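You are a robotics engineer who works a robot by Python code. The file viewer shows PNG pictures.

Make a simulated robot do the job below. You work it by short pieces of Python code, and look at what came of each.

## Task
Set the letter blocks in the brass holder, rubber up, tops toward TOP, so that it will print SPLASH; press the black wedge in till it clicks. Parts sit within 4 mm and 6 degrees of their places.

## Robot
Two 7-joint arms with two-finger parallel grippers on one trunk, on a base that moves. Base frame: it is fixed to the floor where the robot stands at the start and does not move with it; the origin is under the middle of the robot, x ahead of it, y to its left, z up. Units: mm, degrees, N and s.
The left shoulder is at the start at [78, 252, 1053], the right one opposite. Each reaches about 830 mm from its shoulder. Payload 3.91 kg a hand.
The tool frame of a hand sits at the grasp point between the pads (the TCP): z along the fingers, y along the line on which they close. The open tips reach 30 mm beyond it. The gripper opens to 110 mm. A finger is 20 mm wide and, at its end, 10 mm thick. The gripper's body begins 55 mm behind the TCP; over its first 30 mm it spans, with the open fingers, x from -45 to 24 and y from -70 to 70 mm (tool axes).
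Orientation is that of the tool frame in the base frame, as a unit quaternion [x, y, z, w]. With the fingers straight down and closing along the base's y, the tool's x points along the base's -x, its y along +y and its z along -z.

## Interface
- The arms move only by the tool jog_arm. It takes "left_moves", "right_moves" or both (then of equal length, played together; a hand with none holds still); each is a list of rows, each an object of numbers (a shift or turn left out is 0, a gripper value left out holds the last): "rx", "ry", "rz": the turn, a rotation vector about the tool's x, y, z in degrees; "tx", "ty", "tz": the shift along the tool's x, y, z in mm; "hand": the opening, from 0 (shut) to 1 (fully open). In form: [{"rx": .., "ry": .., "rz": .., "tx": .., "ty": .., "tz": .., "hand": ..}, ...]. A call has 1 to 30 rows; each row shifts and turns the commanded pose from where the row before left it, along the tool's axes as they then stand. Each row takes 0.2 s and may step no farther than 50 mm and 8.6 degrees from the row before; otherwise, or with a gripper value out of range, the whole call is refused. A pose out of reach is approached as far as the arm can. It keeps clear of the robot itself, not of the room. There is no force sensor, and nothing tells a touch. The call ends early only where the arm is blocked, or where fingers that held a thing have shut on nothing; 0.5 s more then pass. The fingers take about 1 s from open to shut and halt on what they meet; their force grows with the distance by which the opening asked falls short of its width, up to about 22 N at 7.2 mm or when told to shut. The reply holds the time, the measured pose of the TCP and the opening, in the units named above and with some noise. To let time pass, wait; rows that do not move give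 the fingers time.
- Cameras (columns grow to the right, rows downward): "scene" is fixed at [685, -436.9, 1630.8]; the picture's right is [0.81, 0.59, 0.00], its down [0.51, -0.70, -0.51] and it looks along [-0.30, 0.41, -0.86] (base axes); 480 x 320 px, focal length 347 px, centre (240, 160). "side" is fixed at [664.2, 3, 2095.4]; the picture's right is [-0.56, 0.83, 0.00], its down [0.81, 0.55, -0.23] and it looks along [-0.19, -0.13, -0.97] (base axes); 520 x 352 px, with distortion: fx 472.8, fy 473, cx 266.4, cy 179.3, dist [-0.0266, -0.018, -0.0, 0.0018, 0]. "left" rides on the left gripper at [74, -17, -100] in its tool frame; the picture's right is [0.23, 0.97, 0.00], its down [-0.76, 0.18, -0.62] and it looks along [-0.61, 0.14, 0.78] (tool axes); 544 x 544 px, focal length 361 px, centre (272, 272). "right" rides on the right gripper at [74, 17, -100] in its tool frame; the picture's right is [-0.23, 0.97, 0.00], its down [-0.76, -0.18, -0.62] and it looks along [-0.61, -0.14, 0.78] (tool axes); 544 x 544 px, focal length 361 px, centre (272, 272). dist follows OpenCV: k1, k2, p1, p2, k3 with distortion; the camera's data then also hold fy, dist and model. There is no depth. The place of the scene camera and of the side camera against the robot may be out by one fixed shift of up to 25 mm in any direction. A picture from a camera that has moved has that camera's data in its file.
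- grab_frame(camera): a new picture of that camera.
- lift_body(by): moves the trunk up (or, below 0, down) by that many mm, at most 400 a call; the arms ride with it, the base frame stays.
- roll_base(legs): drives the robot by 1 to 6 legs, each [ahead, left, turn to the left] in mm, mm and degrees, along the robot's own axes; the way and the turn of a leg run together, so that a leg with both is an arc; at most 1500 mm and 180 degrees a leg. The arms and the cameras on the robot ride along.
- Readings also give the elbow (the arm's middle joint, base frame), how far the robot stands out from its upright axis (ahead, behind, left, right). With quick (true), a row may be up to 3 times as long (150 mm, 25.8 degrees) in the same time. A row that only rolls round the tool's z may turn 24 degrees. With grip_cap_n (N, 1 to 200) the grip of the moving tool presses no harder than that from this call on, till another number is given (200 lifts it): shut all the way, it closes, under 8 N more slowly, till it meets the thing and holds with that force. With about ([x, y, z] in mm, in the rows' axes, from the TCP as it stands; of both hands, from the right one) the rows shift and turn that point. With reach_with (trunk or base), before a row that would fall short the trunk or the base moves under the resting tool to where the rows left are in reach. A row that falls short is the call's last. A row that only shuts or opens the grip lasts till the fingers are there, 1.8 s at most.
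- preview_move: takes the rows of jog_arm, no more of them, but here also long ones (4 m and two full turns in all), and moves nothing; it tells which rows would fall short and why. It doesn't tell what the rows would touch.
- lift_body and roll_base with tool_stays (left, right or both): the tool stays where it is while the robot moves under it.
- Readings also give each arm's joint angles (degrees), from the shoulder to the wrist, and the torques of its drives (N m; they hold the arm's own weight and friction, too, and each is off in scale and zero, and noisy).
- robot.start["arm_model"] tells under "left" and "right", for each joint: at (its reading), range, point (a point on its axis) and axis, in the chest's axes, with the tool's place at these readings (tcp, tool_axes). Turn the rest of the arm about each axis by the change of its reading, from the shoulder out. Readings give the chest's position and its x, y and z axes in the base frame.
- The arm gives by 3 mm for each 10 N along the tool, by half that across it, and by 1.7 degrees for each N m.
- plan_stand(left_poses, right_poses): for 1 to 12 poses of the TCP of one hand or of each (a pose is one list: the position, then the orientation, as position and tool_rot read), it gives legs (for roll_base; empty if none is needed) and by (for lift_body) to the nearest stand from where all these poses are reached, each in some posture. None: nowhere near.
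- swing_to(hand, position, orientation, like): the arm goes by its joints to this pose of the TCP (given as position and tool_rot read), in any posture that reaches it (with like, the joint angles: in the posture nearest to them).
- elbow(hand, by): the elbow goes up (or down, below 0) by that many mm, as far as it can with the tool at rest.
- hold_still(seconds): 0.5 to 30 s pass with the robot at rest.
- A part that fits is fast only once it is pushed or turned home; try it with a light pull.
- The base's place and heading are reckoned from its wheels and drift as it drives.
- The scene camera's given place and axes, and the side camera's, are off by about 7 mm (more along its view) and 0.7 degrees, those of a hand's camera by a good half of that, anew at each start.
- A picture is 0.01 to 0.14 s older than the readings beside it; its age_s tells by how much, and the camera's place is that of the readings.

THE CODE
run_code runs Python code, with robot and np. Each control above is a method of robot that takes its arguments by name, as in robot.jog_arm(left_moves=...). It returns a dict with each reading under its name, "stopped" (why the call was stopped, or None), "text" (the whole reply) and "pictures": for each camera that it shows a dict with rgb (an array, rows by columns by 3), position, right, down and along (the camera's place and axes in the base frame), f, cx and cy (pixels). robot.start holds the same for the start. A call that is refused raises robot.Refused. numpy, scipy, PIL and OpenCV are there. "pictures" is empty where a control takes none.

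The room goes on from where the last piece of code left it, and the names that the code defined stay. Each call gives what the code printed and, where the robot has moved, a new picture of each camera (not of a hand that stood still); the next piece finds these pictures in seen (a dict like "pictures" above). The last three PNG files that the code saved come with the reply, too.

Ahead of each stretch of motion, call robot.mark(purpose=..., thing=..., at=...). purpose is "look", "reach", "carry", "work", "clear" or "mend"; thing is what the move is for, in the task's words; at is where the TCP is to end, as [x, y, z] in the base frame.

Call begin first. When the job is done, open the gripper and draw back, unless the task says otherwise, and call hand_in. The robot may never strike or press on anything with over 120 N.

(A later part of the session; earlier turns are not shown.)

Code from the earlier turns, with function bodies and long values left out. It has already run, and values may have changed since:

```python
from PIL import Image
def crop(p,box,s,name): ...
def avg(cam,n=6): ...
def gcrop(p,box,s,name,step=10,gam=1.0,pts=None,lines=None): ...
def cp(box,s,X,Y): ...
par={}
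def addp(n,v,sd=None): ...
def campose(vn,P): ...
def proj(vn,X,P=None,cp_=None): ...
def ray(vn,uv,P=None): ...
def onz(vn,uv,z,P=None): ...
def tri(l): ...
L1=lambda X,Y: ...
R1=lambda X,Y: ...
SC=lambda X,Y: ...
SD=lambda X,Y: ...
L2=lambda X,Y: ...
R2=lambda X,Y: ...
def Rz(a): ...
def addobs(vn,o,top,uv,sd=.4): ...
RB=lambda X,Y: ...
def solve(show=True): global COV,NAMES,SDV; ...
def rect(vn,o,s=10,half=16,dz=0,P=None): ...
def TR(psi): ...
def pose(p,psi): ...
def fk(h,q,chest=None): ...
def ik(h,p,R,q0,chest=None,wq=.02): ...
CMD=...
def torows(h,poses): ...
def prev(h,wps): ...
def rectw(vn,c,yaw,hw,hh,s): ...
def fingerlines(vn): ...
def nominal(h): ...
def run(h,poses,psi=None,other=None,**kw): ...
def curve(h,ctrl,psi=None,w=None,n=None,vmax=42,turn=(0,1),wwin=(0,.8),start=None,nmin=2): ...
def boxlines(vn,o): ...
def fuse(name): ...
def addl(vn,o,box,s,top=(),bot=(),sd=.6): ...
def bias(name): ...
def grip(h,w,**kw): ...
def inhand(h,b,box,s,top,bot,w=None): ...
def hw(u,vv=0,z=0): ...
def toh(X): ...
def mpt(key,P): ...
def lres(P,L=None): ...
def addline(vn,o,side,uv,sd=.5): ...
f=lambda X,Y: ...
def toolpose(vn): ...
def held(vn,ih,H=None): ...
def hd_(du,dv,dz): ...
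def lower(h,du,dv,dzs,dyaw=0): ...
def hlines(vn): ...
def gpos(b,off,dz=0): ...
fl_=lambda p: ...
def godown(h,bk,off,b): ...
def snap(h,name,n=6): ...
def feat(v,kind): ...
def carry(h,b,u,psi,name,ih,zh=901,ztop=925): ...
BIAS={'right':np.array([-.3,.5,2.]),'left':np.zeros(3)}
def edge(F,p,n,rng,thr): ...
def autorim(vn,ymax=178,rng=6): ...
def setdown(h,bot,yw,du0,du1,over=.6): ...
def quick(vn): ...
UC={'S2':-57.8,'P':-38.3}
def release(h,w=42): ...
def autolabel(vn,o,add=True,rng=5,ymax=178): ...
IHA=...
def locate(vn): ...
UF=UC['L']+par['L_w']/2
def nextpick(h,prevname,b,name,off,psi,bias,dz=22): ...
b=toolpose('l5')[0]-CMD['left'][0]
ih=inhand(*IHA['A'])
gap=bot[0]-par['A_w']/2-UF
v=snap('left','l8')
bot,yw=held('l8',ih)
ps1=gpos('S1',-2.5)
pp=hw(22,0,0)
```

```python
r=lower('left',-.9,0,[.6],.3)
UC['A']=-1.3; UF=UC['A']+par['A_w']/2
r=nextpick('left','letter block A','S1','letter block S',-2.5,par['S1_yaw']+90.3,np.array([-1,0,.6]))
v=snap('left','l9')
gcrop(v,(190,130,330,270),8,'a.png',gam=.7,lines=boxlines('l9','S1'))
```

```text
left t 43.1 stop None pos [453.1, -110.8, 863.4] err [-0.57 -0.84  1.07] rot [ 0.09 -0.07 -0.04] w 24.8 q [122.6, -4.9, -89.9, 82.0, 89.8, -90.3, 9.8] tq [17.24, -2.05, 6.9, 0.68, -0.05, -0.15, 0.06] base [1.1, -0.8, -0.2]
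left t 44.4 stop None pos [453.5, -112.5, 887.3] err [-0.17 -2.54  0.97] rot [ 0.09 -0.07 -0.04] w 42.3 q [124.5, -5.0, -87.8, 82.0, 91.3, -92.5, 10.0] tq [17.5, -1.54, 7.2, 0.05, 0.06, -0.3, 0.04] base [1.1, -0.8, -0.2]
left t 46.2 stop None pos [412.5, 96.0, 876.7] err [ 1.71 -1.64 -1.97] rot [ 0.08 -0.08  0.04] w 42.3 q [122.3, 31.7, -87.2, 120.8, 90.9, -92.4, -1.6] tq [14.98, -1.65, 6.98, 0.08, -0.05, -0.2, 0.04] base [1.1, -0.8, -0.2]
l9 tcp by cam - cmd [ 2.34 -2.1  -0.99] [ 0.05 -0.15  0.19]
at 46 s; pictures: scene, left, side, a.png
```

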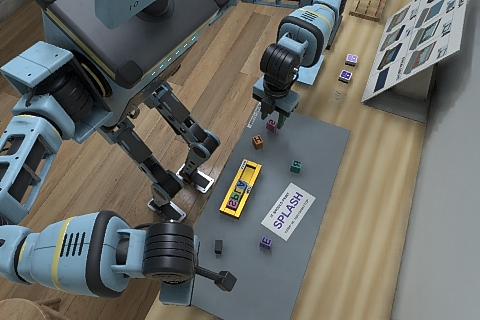

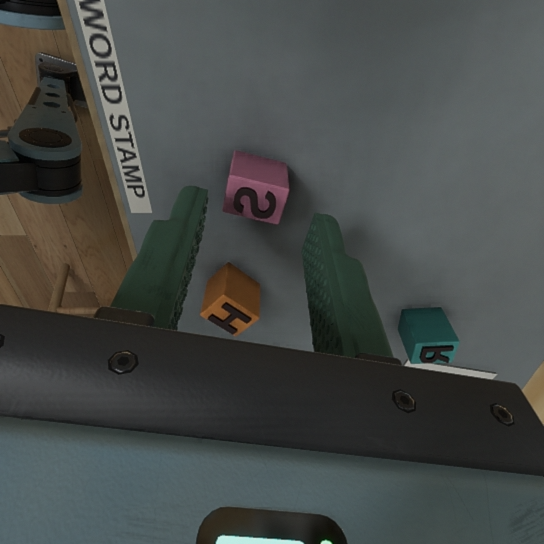

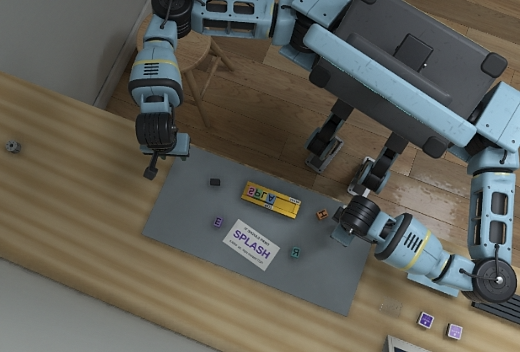

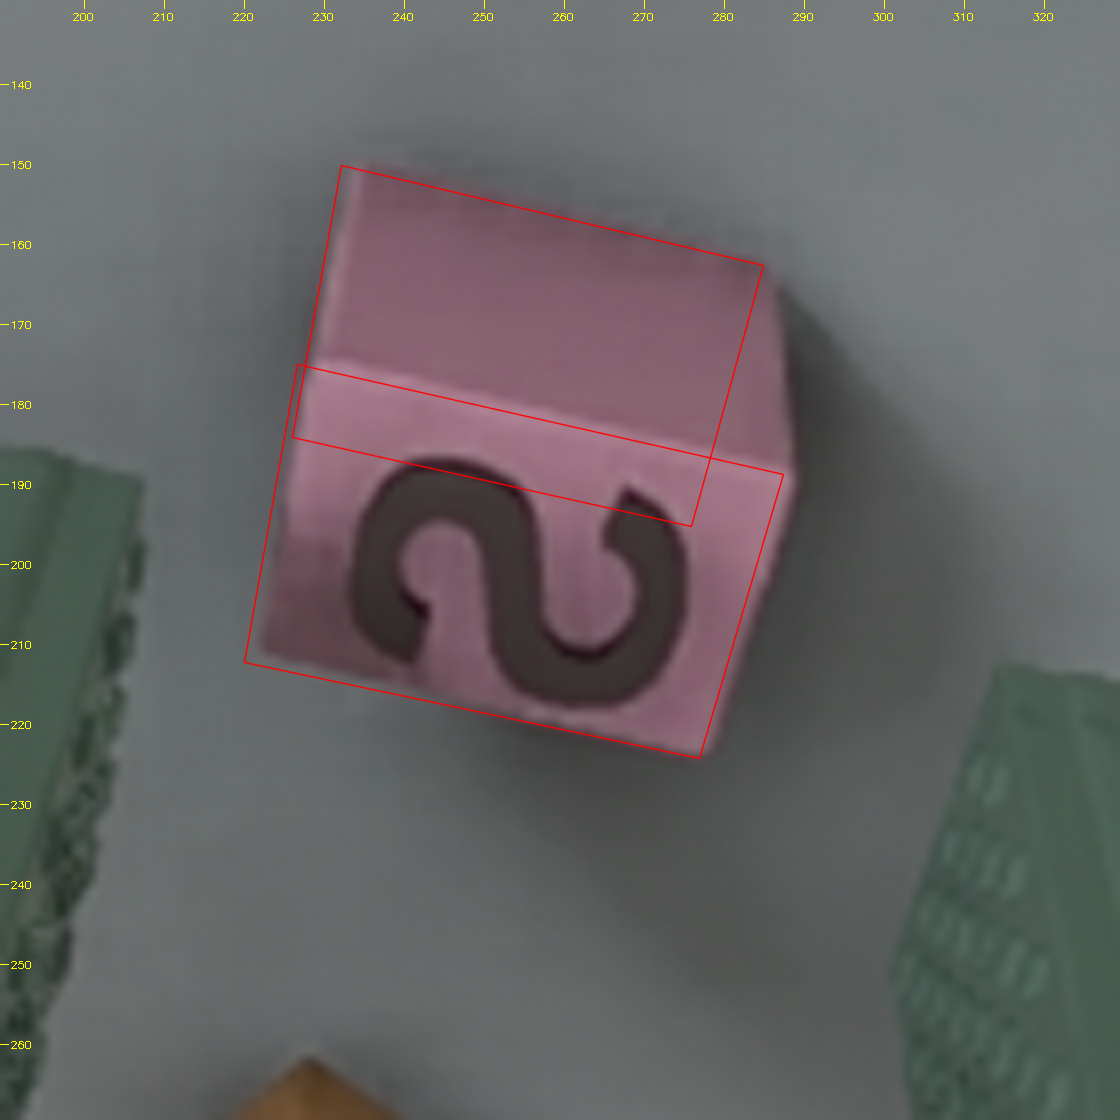

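```python
addl('l9','S1',(190,130),8,[(308,357),(799,470),(711,756),(258,653)],[(350,163),(771,263)])
solve(show=['left_','h','i','f','zm','S1_','H_','A_w','b','l9','G'])
b=toolpose('l9')[0]-CMD['left'][0]; print(b)
gcrop(v,(185,250,275,345),10,'b.png',gam=.7,lines=boxlines('l9','H'))
r=godown('left','S1',-2.6,b)
v=snap('left','l10')
gcrop(v,(190,140,330,280),8,'a.png',gam=.6)
```

```text
rms 0.5370493911277897
out right0 ('W', 1, -1, 0) [ 0.63 -1.96]
left_t0 4.94±0.35; left_r0 0.42±0.13; left_t1 0.19±0.46; left_r1 0.39±0.11; left_t2 -1.66±0.63; left_r2 -0.09±0.07; zm 809.26±0.72; hx 453.78±0.21; hy -110.14±0.31; hyaw 12.59±0.08; hL 157.55±0.28; hW 50.88±0.13; hH 19.11±0.26; iL 135.51±0.34; iW 27.60±0.33; fl 5.61±0.52; bD 25.80±0.09; bH 28.74±0.18; H_x 410.48±0.31; H_y 28.41±0.37; H_yaw -31.29±0.70; H_w 20.23±0.37; S1_x 410.02±0.33; S1_y 100.22±0.38; S1_yaw -1.30±0.34; S1_w 17.71±0.20; A_w 22.22±0.20; fw 9.56±0.08; fz 29.86±0.49; fy 0.92±0.17; fW 26.96±0.20; Gu 60.76±0.16; Gv -20.07±0.10; Gl 30.51±0.20; Gw 9.97±0.12; l9_dt0 -0.34±0.38; l9_dr0 -0.00±0.09; l9_dt1 -0.16±0.42; l9_dr1 -0.02±0.09; l9_dt2 0.04±0.52; l9_dr2 0.00±0.10
[ 1.56 -2.04 -1.46]
left t 48.2 stop None pos [410.2, 97.1, 857.1] err [ 1.79 -2.56 -1.36] rot [ 0.08 -0.08 -0.16] w 25.1 q [120.1, 32.2, -88.6, 121.5, 88.1, -91.2, -2.5] tq [15.28, -1.46, 6.96, 0.65, 0.01, -0.17, 0.02] base [1.1, -0.8, -0.2]
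l10 tcp by cam - cmd [ 1.14 -4.16 -1.57] [ 0.1  -0.08 -0.4 ]
at 48 s; pictures: scene, left, side, b.png, a.png
```

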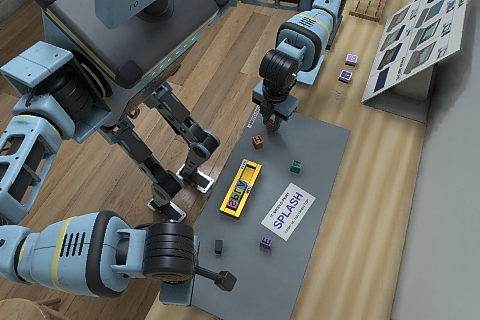

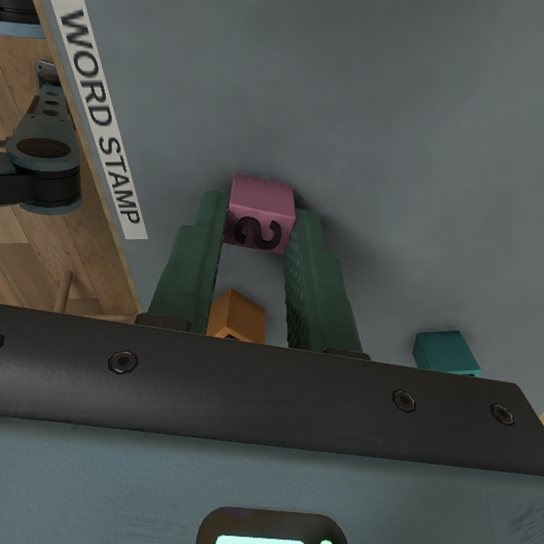

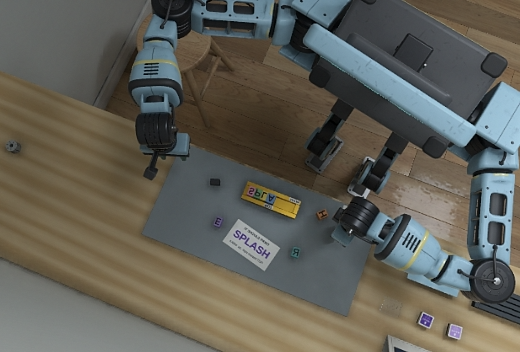

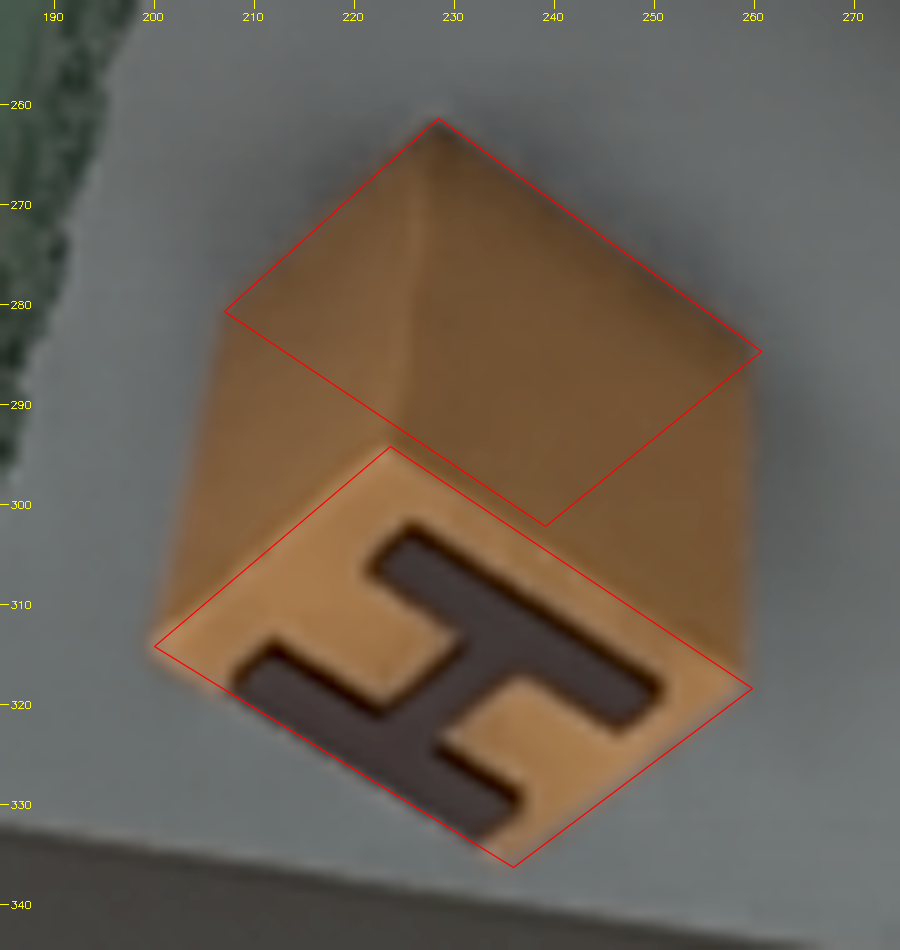

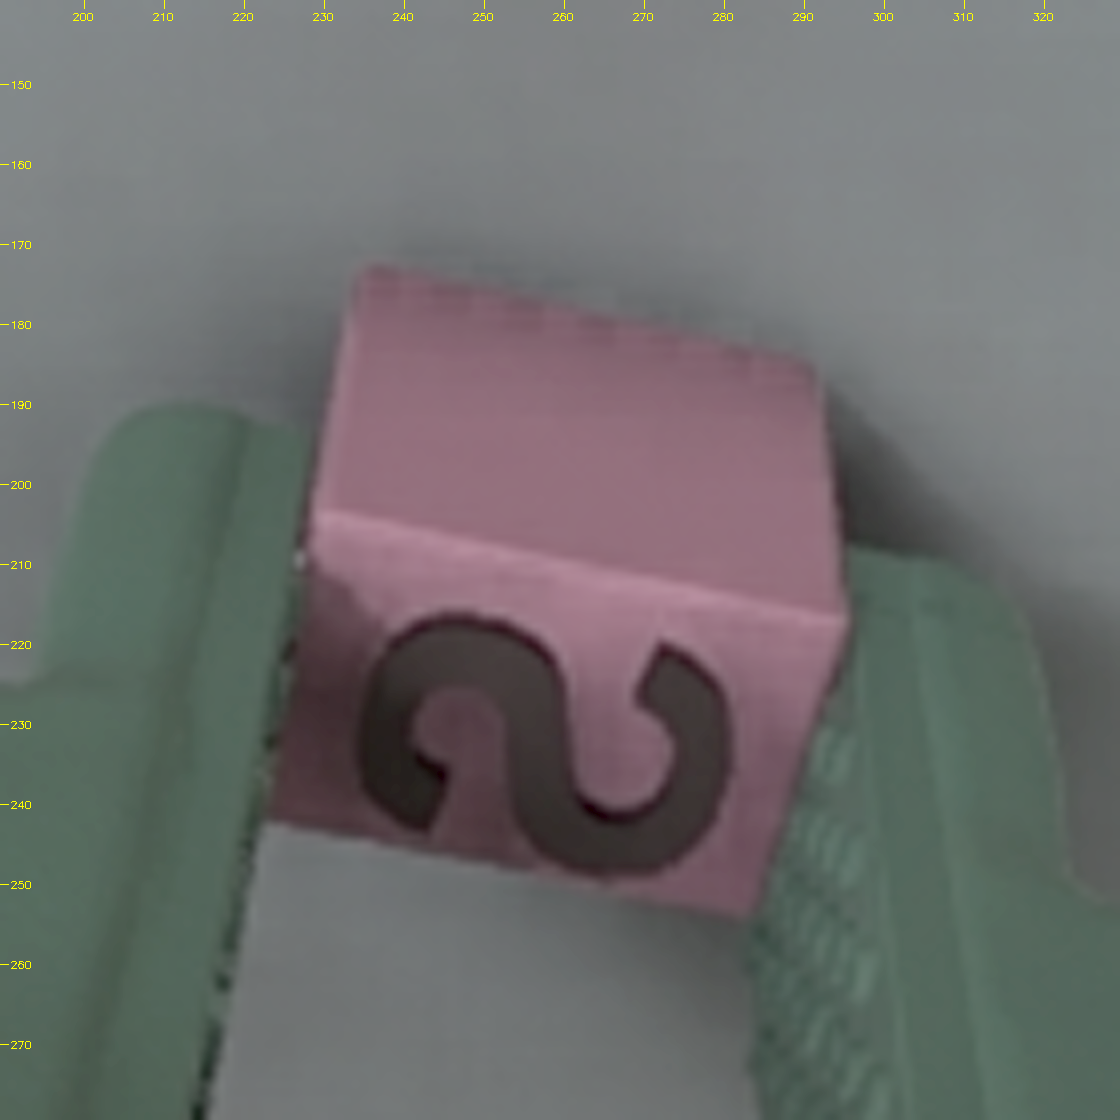

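```python
addl('l9','H',(185,250),10,[(390,442),(748,684),(508,867),(143,649)],[(437,115),(758,352),(222,310)],.7)
IHA['S1']=('left','S1',(190,140),8,[(312,508),(852,617),(749,920),(262,820)],[(358,259),(814,361)])
ih=inhand(*IHA['S1'])
r=carry('left','S1',UF+2.8+par['S1_w']/2,par['hyaw']-90,'letter block S',ih,zh=902)
v=snap('left','l11')
gcrop(v,(150,0,390,300),4,'a.png',gam=.7,lines=hlines('l11'))
gcrop(v,(200,0,370,200),6,'b.png',gam=.6)
```

```text
in hand [ 2.46 -0.09 19.27 -0.13 -0.03] rms 0.6419864526243597
left t 53.2 stop None pos [448.6, -87.6, 900.3] err [ 0.53 -1.76 -1.3 ] rot [ 0.09 -0.07 -0.25] w 25.1 q [123.2, -0.9, -83.9, 87.7, 90.0, -96.3, -169.1] tq [16.73, -0.78, 7.31, 0.78, -0.09, -0.11, 0.09] base [1.1, -0.8, -0.2]
l11 tcp by cam - cmd [-0.34 -1.52 -0.86] [ 0.12 -0.02 -0.27]
at 53 s; pictures: scene, left, side, a.png, b.png
```

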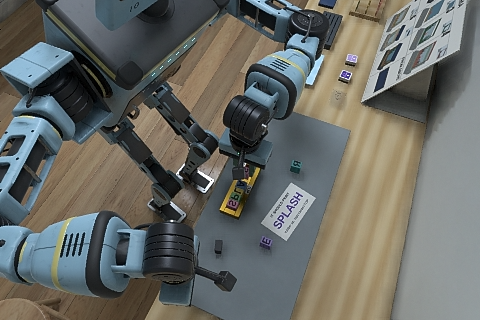

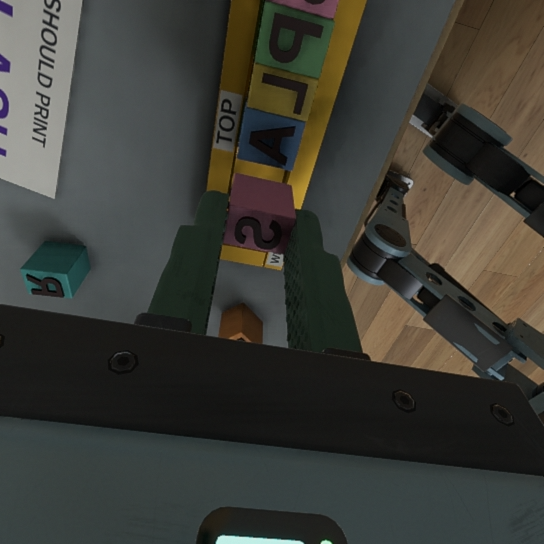

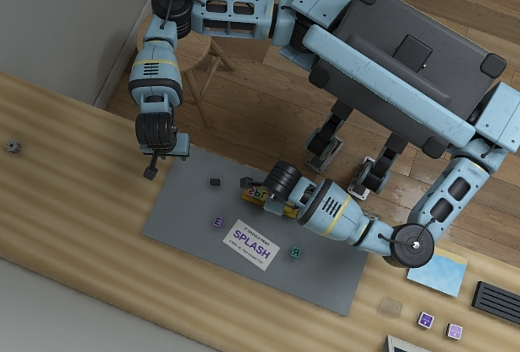

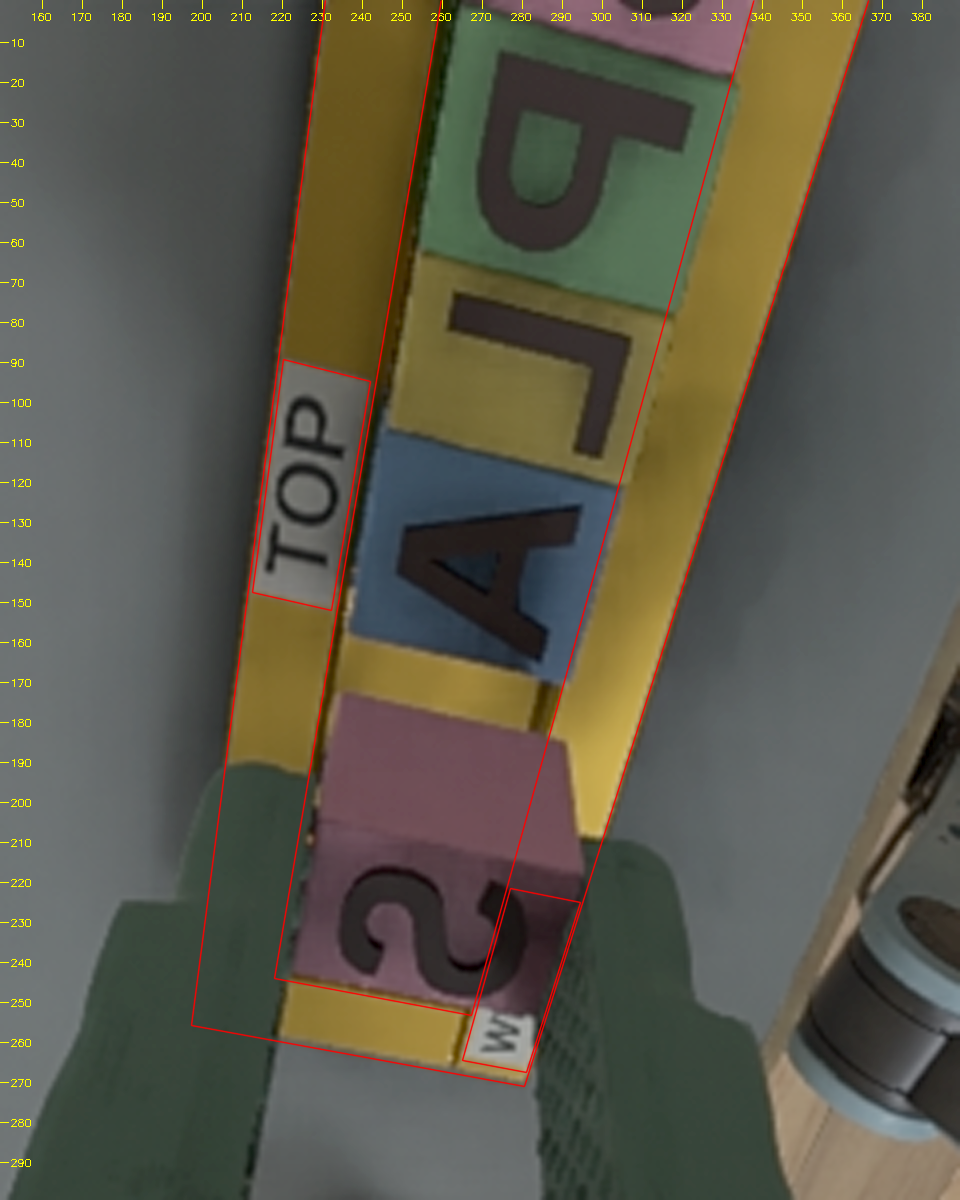

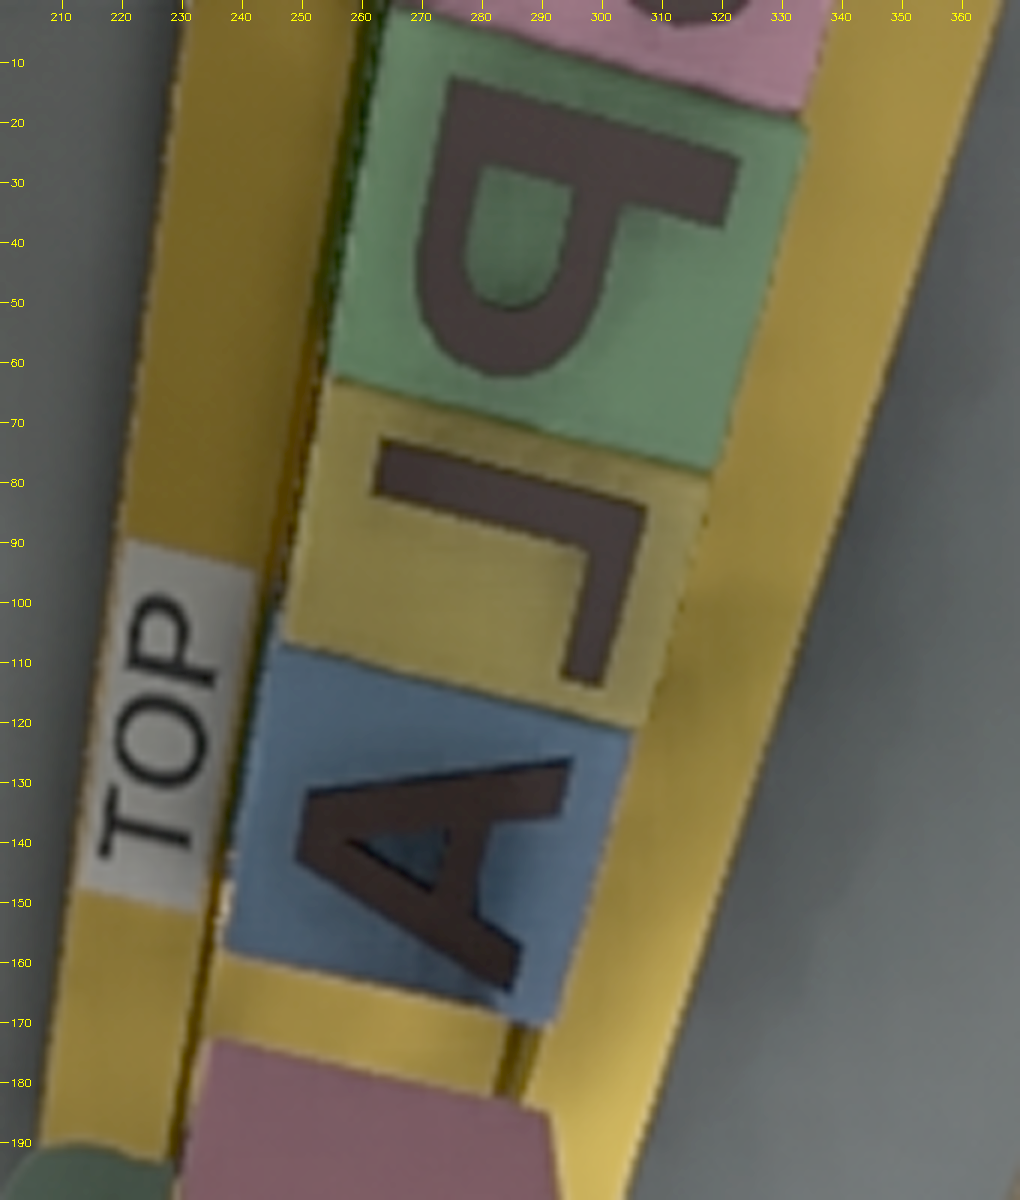

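```python
autolabel('l11','T'); autorim('l11'); locate('l11')
zt=par['zm']+par['fl']+par['bH']
for a in [(222,947),(553,1025),(281,640),(635,730),(329,374),(714,474),(805,118)]: print(toh(onz('l11',cp((200,0),6,*a),zt)))
bot,yw=held('l11',ih); gap=bot[0]-par['S1_w']/2-UF; print('gap',gap,UF)
UFm=np.mean([toh(onz('l11',cp((200,0),6,*a),zt))[0] for a in [(222,947),(553,1025)]])
assert abs(UFm-UF)<1 and 0.5<gap<5 and abs(bot[1])<2.5
UF=(UF+UFm+.2)/2; gap=bot[0]-par['S1_w']/2-UF
r=setdown('left',bot-[0,.1,0],yw*.7,2.3-gap,-1.9,over=.9)
v=snap('left','l12'); autolabel('l12','T'); autorim('l12'); locate('l12')
bot,yw=held('l12',ih); print('gap',bot[0]-par['S1_w']/2-UF)
gcrop(v,(180,90,350,310),6,'a.png',gam=.6)
```

```text
l11 T 11 [-0.  -0.   0.3  0.3  0.5  4.3 -0.9  4.3 -0.1 -0.2 -0.2]
l11 rim 14 [0.2 0.  0.  0.2 0.2 0.2 0.3 0.2 0.  0.  0.  0.  0.  0. ]
l11 [ 0.07 -0.02  0.42 -0.01 -0.02  0.02] rms 1.76
l11 [-0.07  0.06  0.03 -0.01  0.01 -0.  ] rms 0.29
[ 9.05 12.67 34.36]
[  9.32 -12.96  34.36]
[-13.02  12.36  34.36]
[-12.84 -12.92  34.36]
[-29.36  12.33  34.36]
[-29.48 -13.4   34.36]
[-49.04 -12.85  34.36]
top [20.97 -0.49 72.01] bottom [21.09 -0.46 43.26] yaw -0.22 tcp-cmd [ 0.03 -1.59 -1.06]
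gap 2.4800612250131824 9.75594318846759
left t 54.9 stop None pos [448.5, -88.7, 864.2] err [-0.61 -0.77  1.15] rot [ 0.18 -0.14 -0.25] w 25.1 q [119.6, -1.1, -86.4, 87.4, 86.6, -93.7, -169.3] tq [17.54, -2.35, 7.31, 0.55, 0.07, -0.17, 0.02] base [1.1, -0.8, -0.2]
l12 tcp by cam - cmd [ 0.52 -0.52  0.56] [ 0.07 -0.13 -0.25]
l12 T 9 [ 0.2  0.2  0.2 -0.  -0.5 -1.3  3.5  3.5  3.5]
l12 rim 11 [-0.5 -0.5 -0.5 -0.5 -0.5 -0.5 -0.5 -0.1  0.5  0.3  0.3]
l12 [ 0.13 -0.85 -0.67  0.06  0.02 -0.01] rms 0.52
top [18.7   0.18 34.65] bottom [18.78  0.27  5.91] yaw -0.04 tcp-cmd [ 0.09 -1.56  0.13]
gap 0.3536503279498202
at 55 s; pictures: scene, left, side, a.png
```

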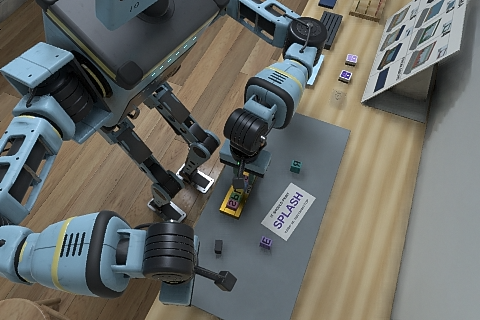

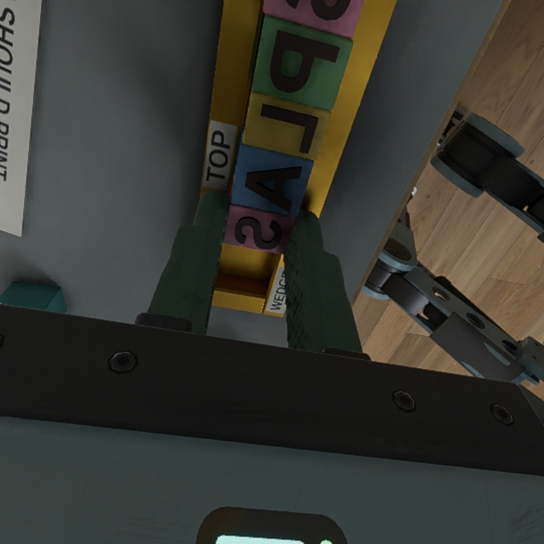

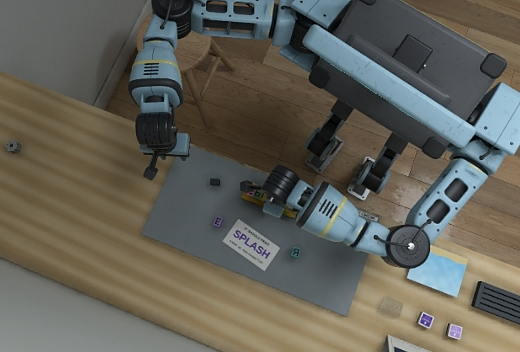

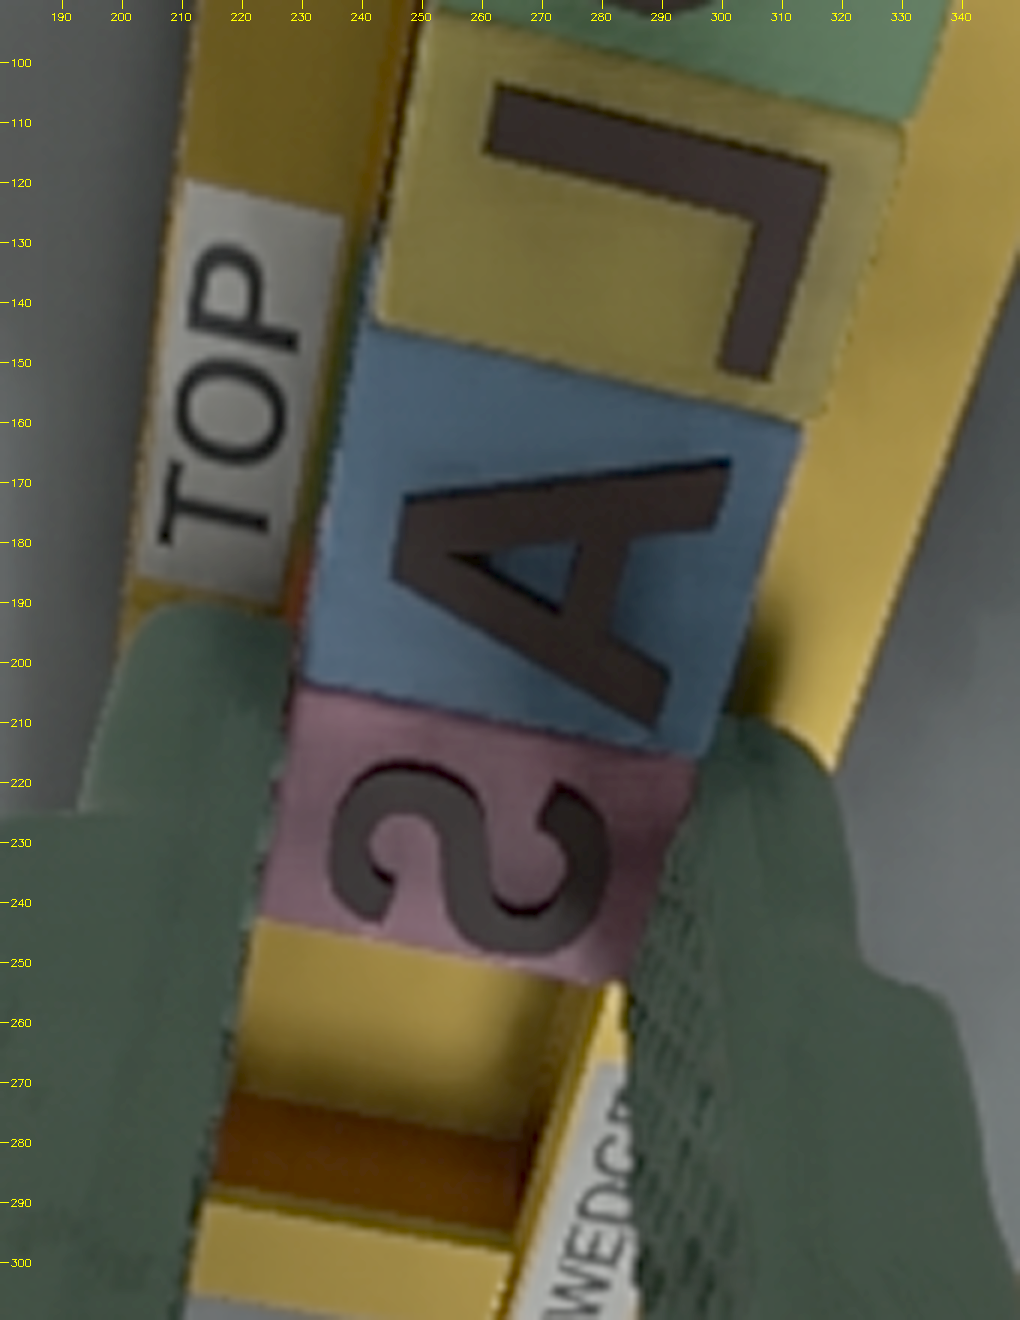

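```python
UC['S1']=18.75; UF=UC['S1']+par['S1_w']/2
for a in [(215,1184),(520,1234)]: print('endwall top',toh(onz('l12',cp((180,90),6,*a),par['zm']+par['hH']-1.2)))
for a in [(235,1094),(530,1141)]: print('endwall floor',toh(onz('l12',cp((180,90),6,*a),par['zm']+par['fl'])))
r=nextpick('left','letter block S','H','letter block H',1.8,par['H_yaw']+90.2,np.array([1,-1,-.5]))
v=snap('left','l13')
gcrop(v,(190,130,330,270),8,'a.png',gam=.7,lines=boxlines('l13','H'))
im=rect('l13','H',20,dz=2); Image.fromarray(np.hstack([im,im[::-1,::-1]])).save('b.png')
```

```text
endwall top [66.44 12.2  17.91]
endwall top [ 66.06 -13.87  17.91]
endwall floor [66.48 11.92  5.61]
endwall floor [ 65.75 -14.59   5.61]
left t 56.2 stop None pos [449.9, -87.6, 887.6] err [0.79 0.33 0.55] rot [ 0.18 -0.14 -0.25] w 42.3 q [122.3, -0.9, -85.2, 87.5, 89.2, -94.9, -169.2] tq [17.53, -2.08, 7.37, 0.24, 0.02, -0.26, -0.05] base [1.1, -0.8, -0.2]
left t 60.3 stop None pos [412.0, 31.1, 880.7] err [1.58 0.16 1.19] rot [-0.04 -0.16 -0.09] w 42.3 q [121.0, 20.1, -85.0, 113.9, 90.1, -94.7, -27.4] tq [15.58, -2.18, 6.99, 0.16, -0.05, -0.16, 0.01] base [1.1, -0.8, -0.2]
l13 tcp by cam - cmd [ 0.54 -1.35  1.33] [-0.   -0.16 -0.1 ]
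at 60 s; pictures: scene, left, side, a.png, b.png
```

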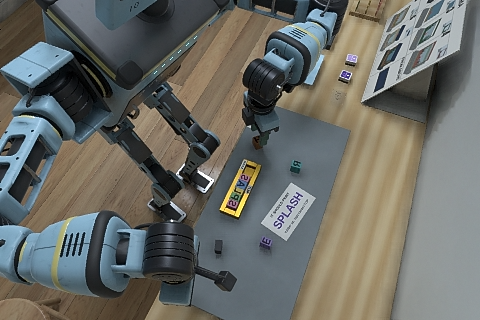

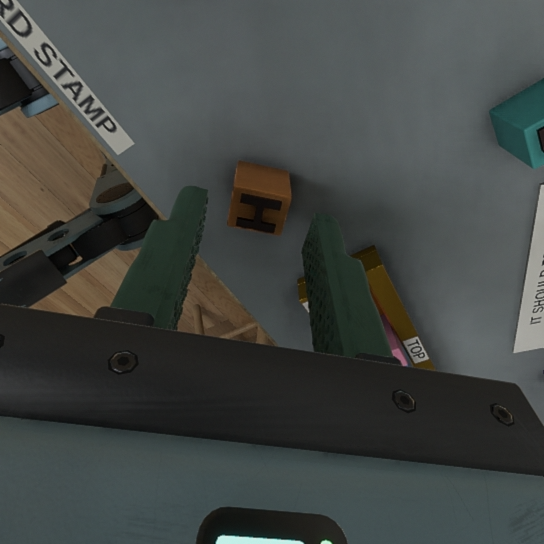

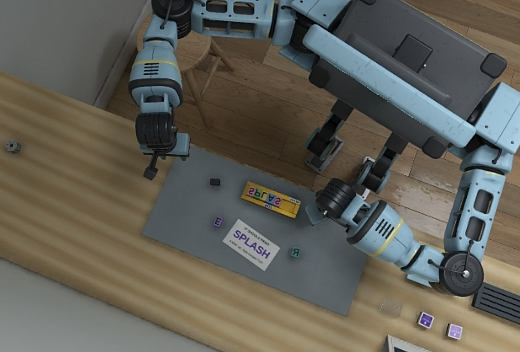

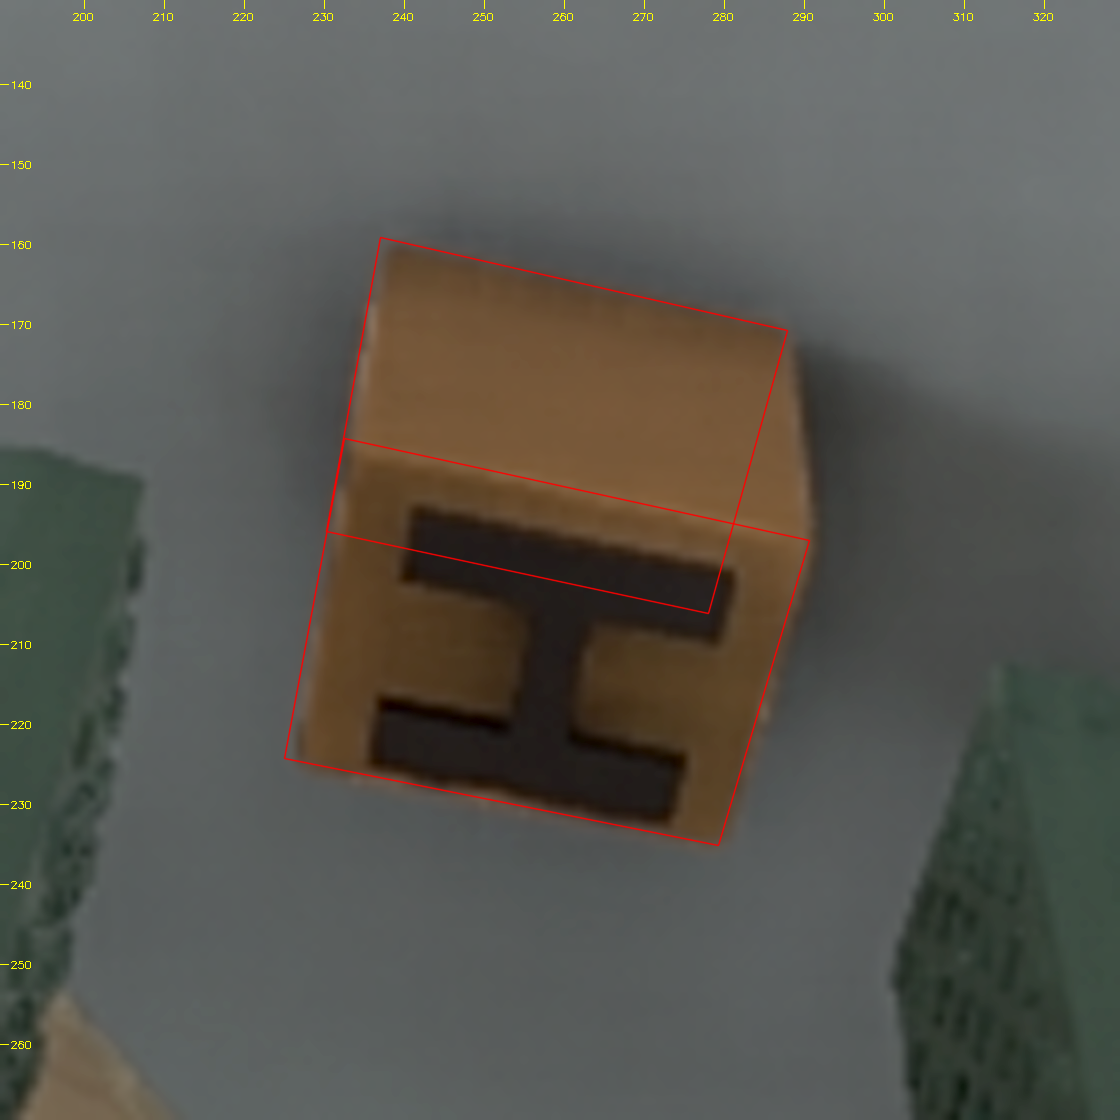

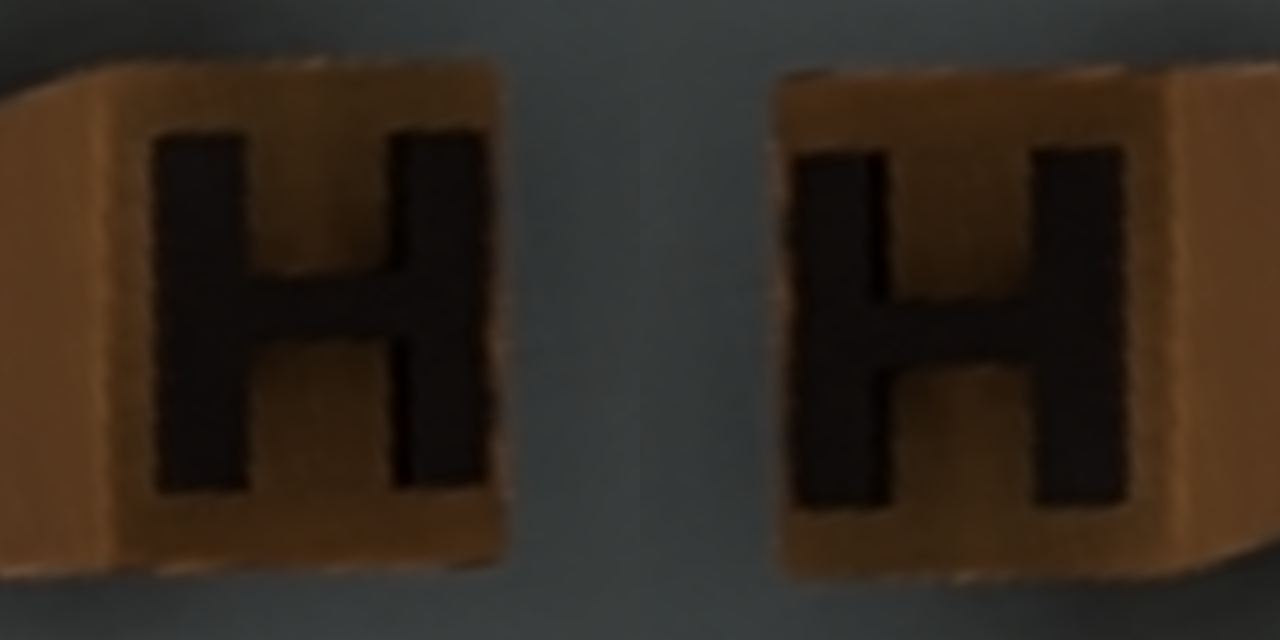

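```python
addl('l13','H',(190,130),8,[(348,448),(816,541),(729,850),(294,766)],[(383,244),(790,333)])
solve(show=['H_','l13'])
b=toolpose('l13')[0]-CMD['left'][0]; print(b)
r=godown('left','H',1.8,b)
v=snap('left','l14')
gcrop(v,(190,150,330,290),8,'a.png',gam=.6)
```

```text
rms 0.5234122581807866
out right0 ('W', 1, -1, 0) [ 0.62 -1.96]
H_x 410.48±0.26; H_y 28.47±0.31; H_yaw -30.88±0.35; H_w 20.34±0.21; l13_dt0 -0.25±0.37; l13_dr0 0.02±0.09; l13_dt1 0.31±0.41; l13_dr1 -0.03±0.09; l13_dt2 -0.08±0.52; l13_dr2 0.02±0.10
[ 0.76 -0.26  1.17]
left t 61.9 stop None pos [410.9, 29.1, 858.4] err [ 0.26 -1.18  2.34] rot [-0.04 -0.16 -0.45] w 25.3 q [118.8, 19.9, -86.8, 113.9, 87.2, -93.3, -27.6] tq [15.94, -1.53, 6.89, 0.78, -0.04, -0.19, 0.01] base [1.1, -0.8, -0.2]
l14 tcp by cam - cmd [-0.57 -1.    2.82] [ 0.09 -0.04 -0.38]
at 62 s; pictures: scene, left, side, a.png
```

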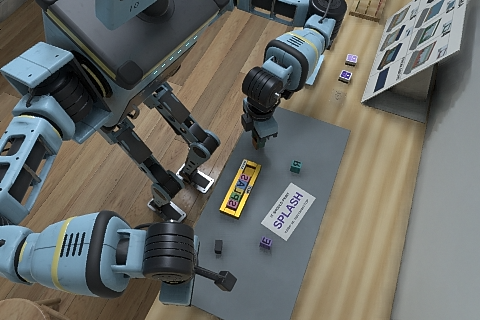

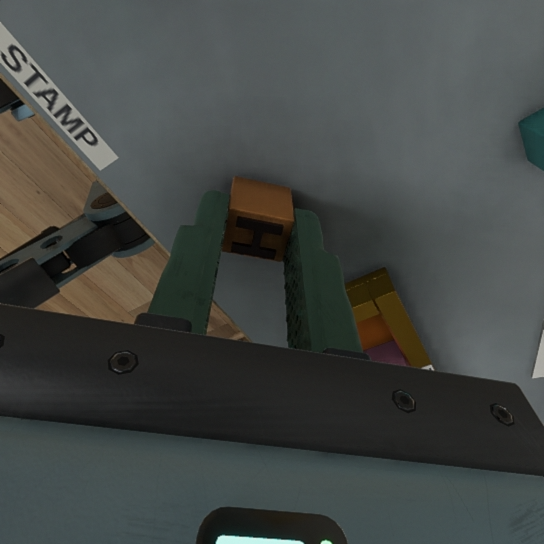

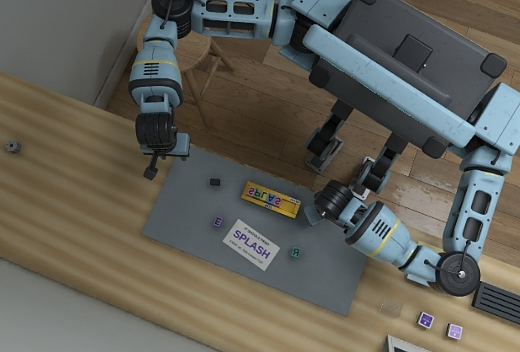

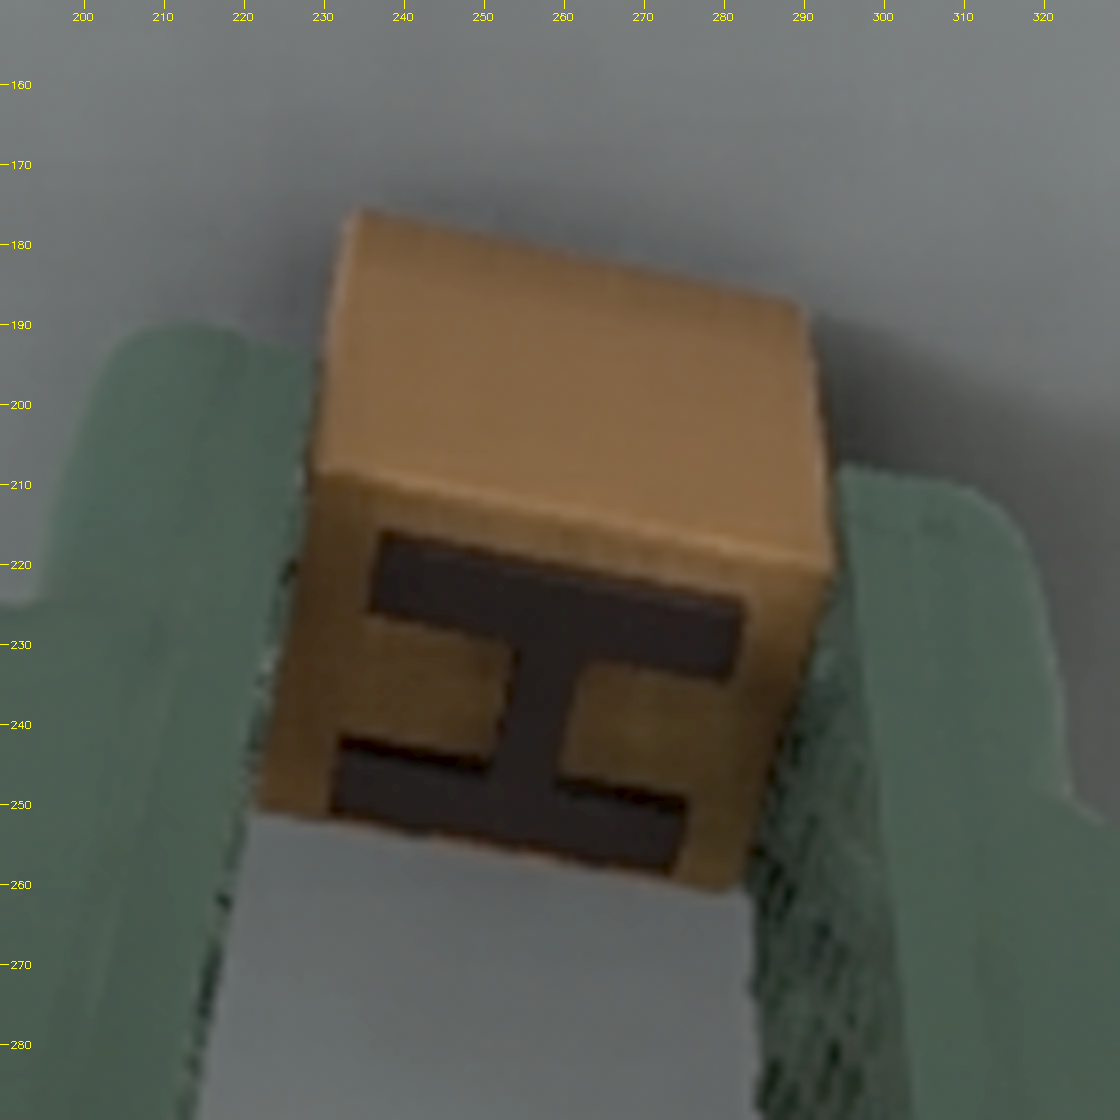

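```python
IHA['H']=('left','H',(190,150),8,[(308,461),(839,566),(738,897),(250,810)],[(350,205),(803,305)])
ih=inhand(*IHA['H'])
r=carry('left','H',UF+2.6+par['H_w']/2,par['hyaw']+90.1,'letter block H',ih,zh=902,ztop=918)
v=snap('left','l15'); autolabel('l15','G'); autorim('l15'); locate('l15')
bot,yw=held('l15',ih); gap=bot[0]-par['H_w']/2-UF; print('gap',gap)
gcrop(v,(150,20,390,340),4,'a.png',gam=.7,lines=hlines('l15'))
```

```text
in hand [-0.49 -0.07 19.41  0.02 -0.48] rms 0.6201670652968728
left t 64.0 stop None pos [445.7, -69.8, 901.2] err [ 1.33 -0.65 -0.4 ] rot [-0.14 -0.18 -0.35] w 25.3 q [124.2, 2.5, -84.8, 91.9, 91.4, -95.0, 11.8] tq [16.45, -1.38, 7.61, 0.24, -0.05, -0.08, 0.01] base [1.1, -0.8, -0.2]
l15 tcp by cam - cmd [ 0.56 -0.86 -0.3 ] [-0.18 -0.15 -0.31]
l15 G 12 [-0.  -0.2 -0.   1.3  1.3  1.4  0.7  0.7  0.7 -0.2 -0.2 -0.2]
l15 rim 5 [-0.  -0.5 -0.7 -0.3 -0.5]
l15 [0.05 0.46 0.38 0.01 0.01 0.01] rms 0.48
top [40.94  0.63 72.69] bottom [40.86  0.7  43.97] yaw 0.25 tcp-cmd [ 1.01 -0.25  0.01]
gap 3.079214489544114
at 64 s; pictures: scene, left, side, a.png
```

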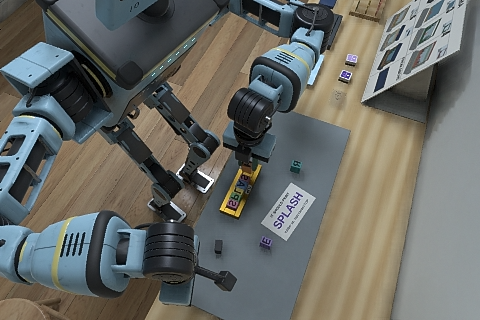

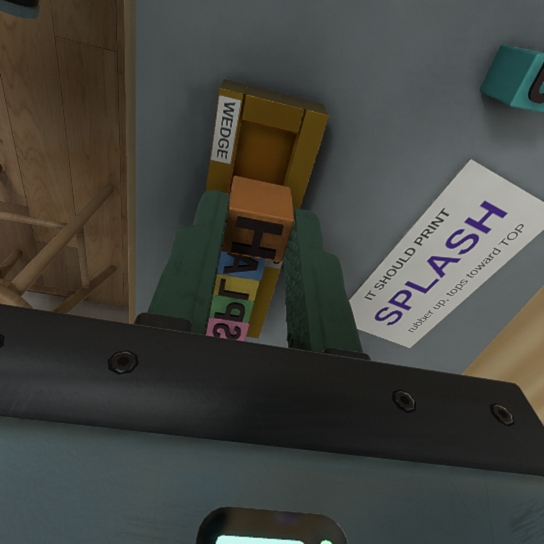

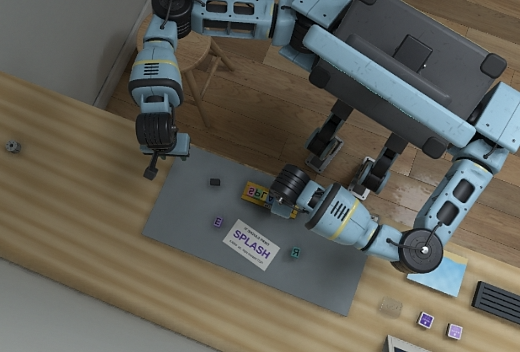

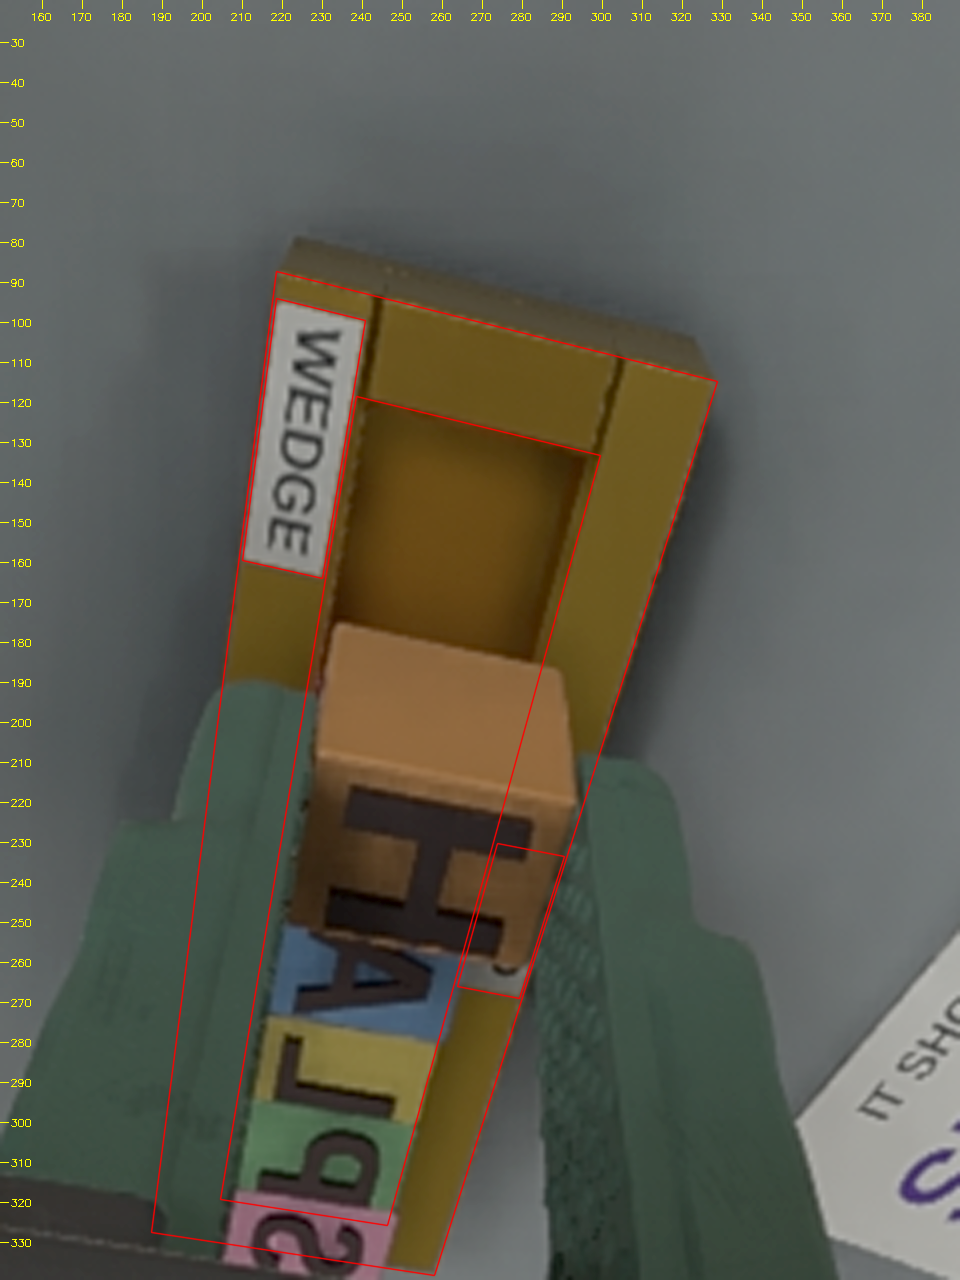

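```python
r=setdown('left',bot,0,2.2-gap,-1.7,over=.9)
v=snap('left','l16'); autolabel('l16','G'); autorim('l16'); locate('l16')
bot,yw=held('l16',ih); print('gap',bot[0]-par['H_w']/2-UF)
gcrop(v,(180,90,350,340),5,'a.png',gam=.6)
```

```text
left t 65.7 stop None pos [445.4, -72.2, 865.0] err [ 1.16 -0.38  2.64] rot [-0.05 -0.25 -0.35] w 25.3 q [121.6, 2.1, -88.3, 91.8, 88.6, -91.6, 11.9] tq [16.29, -2.74, 7.64, 0.61, 0.29, 0.08, -0.01] base [1.1, -0.8, -0.2]
l16 tcp by cam - cmd [0.33 0.74 2.17] [ 0.02 -0.25 -0.34]
l16 G 9 [ 1.   1.2  1.2 -1.3 -1.3 -1.3 -0.5 -0.5 -0.3]
l16 rim 2 [0.8 1. ]
l16 [-0.17 -0.39  0.13 -0.02 -0.02 -0.01] rms 0.41
top [38.45 -0.51 36.02] bottom [38.41 -0.4   7.3 ] yaw 0.23 tcp-cmd [ 0.54 -0.29  2.58]
gap 0.6329420667923387
at 66 s; pictures: scene, left, side, a.png
```

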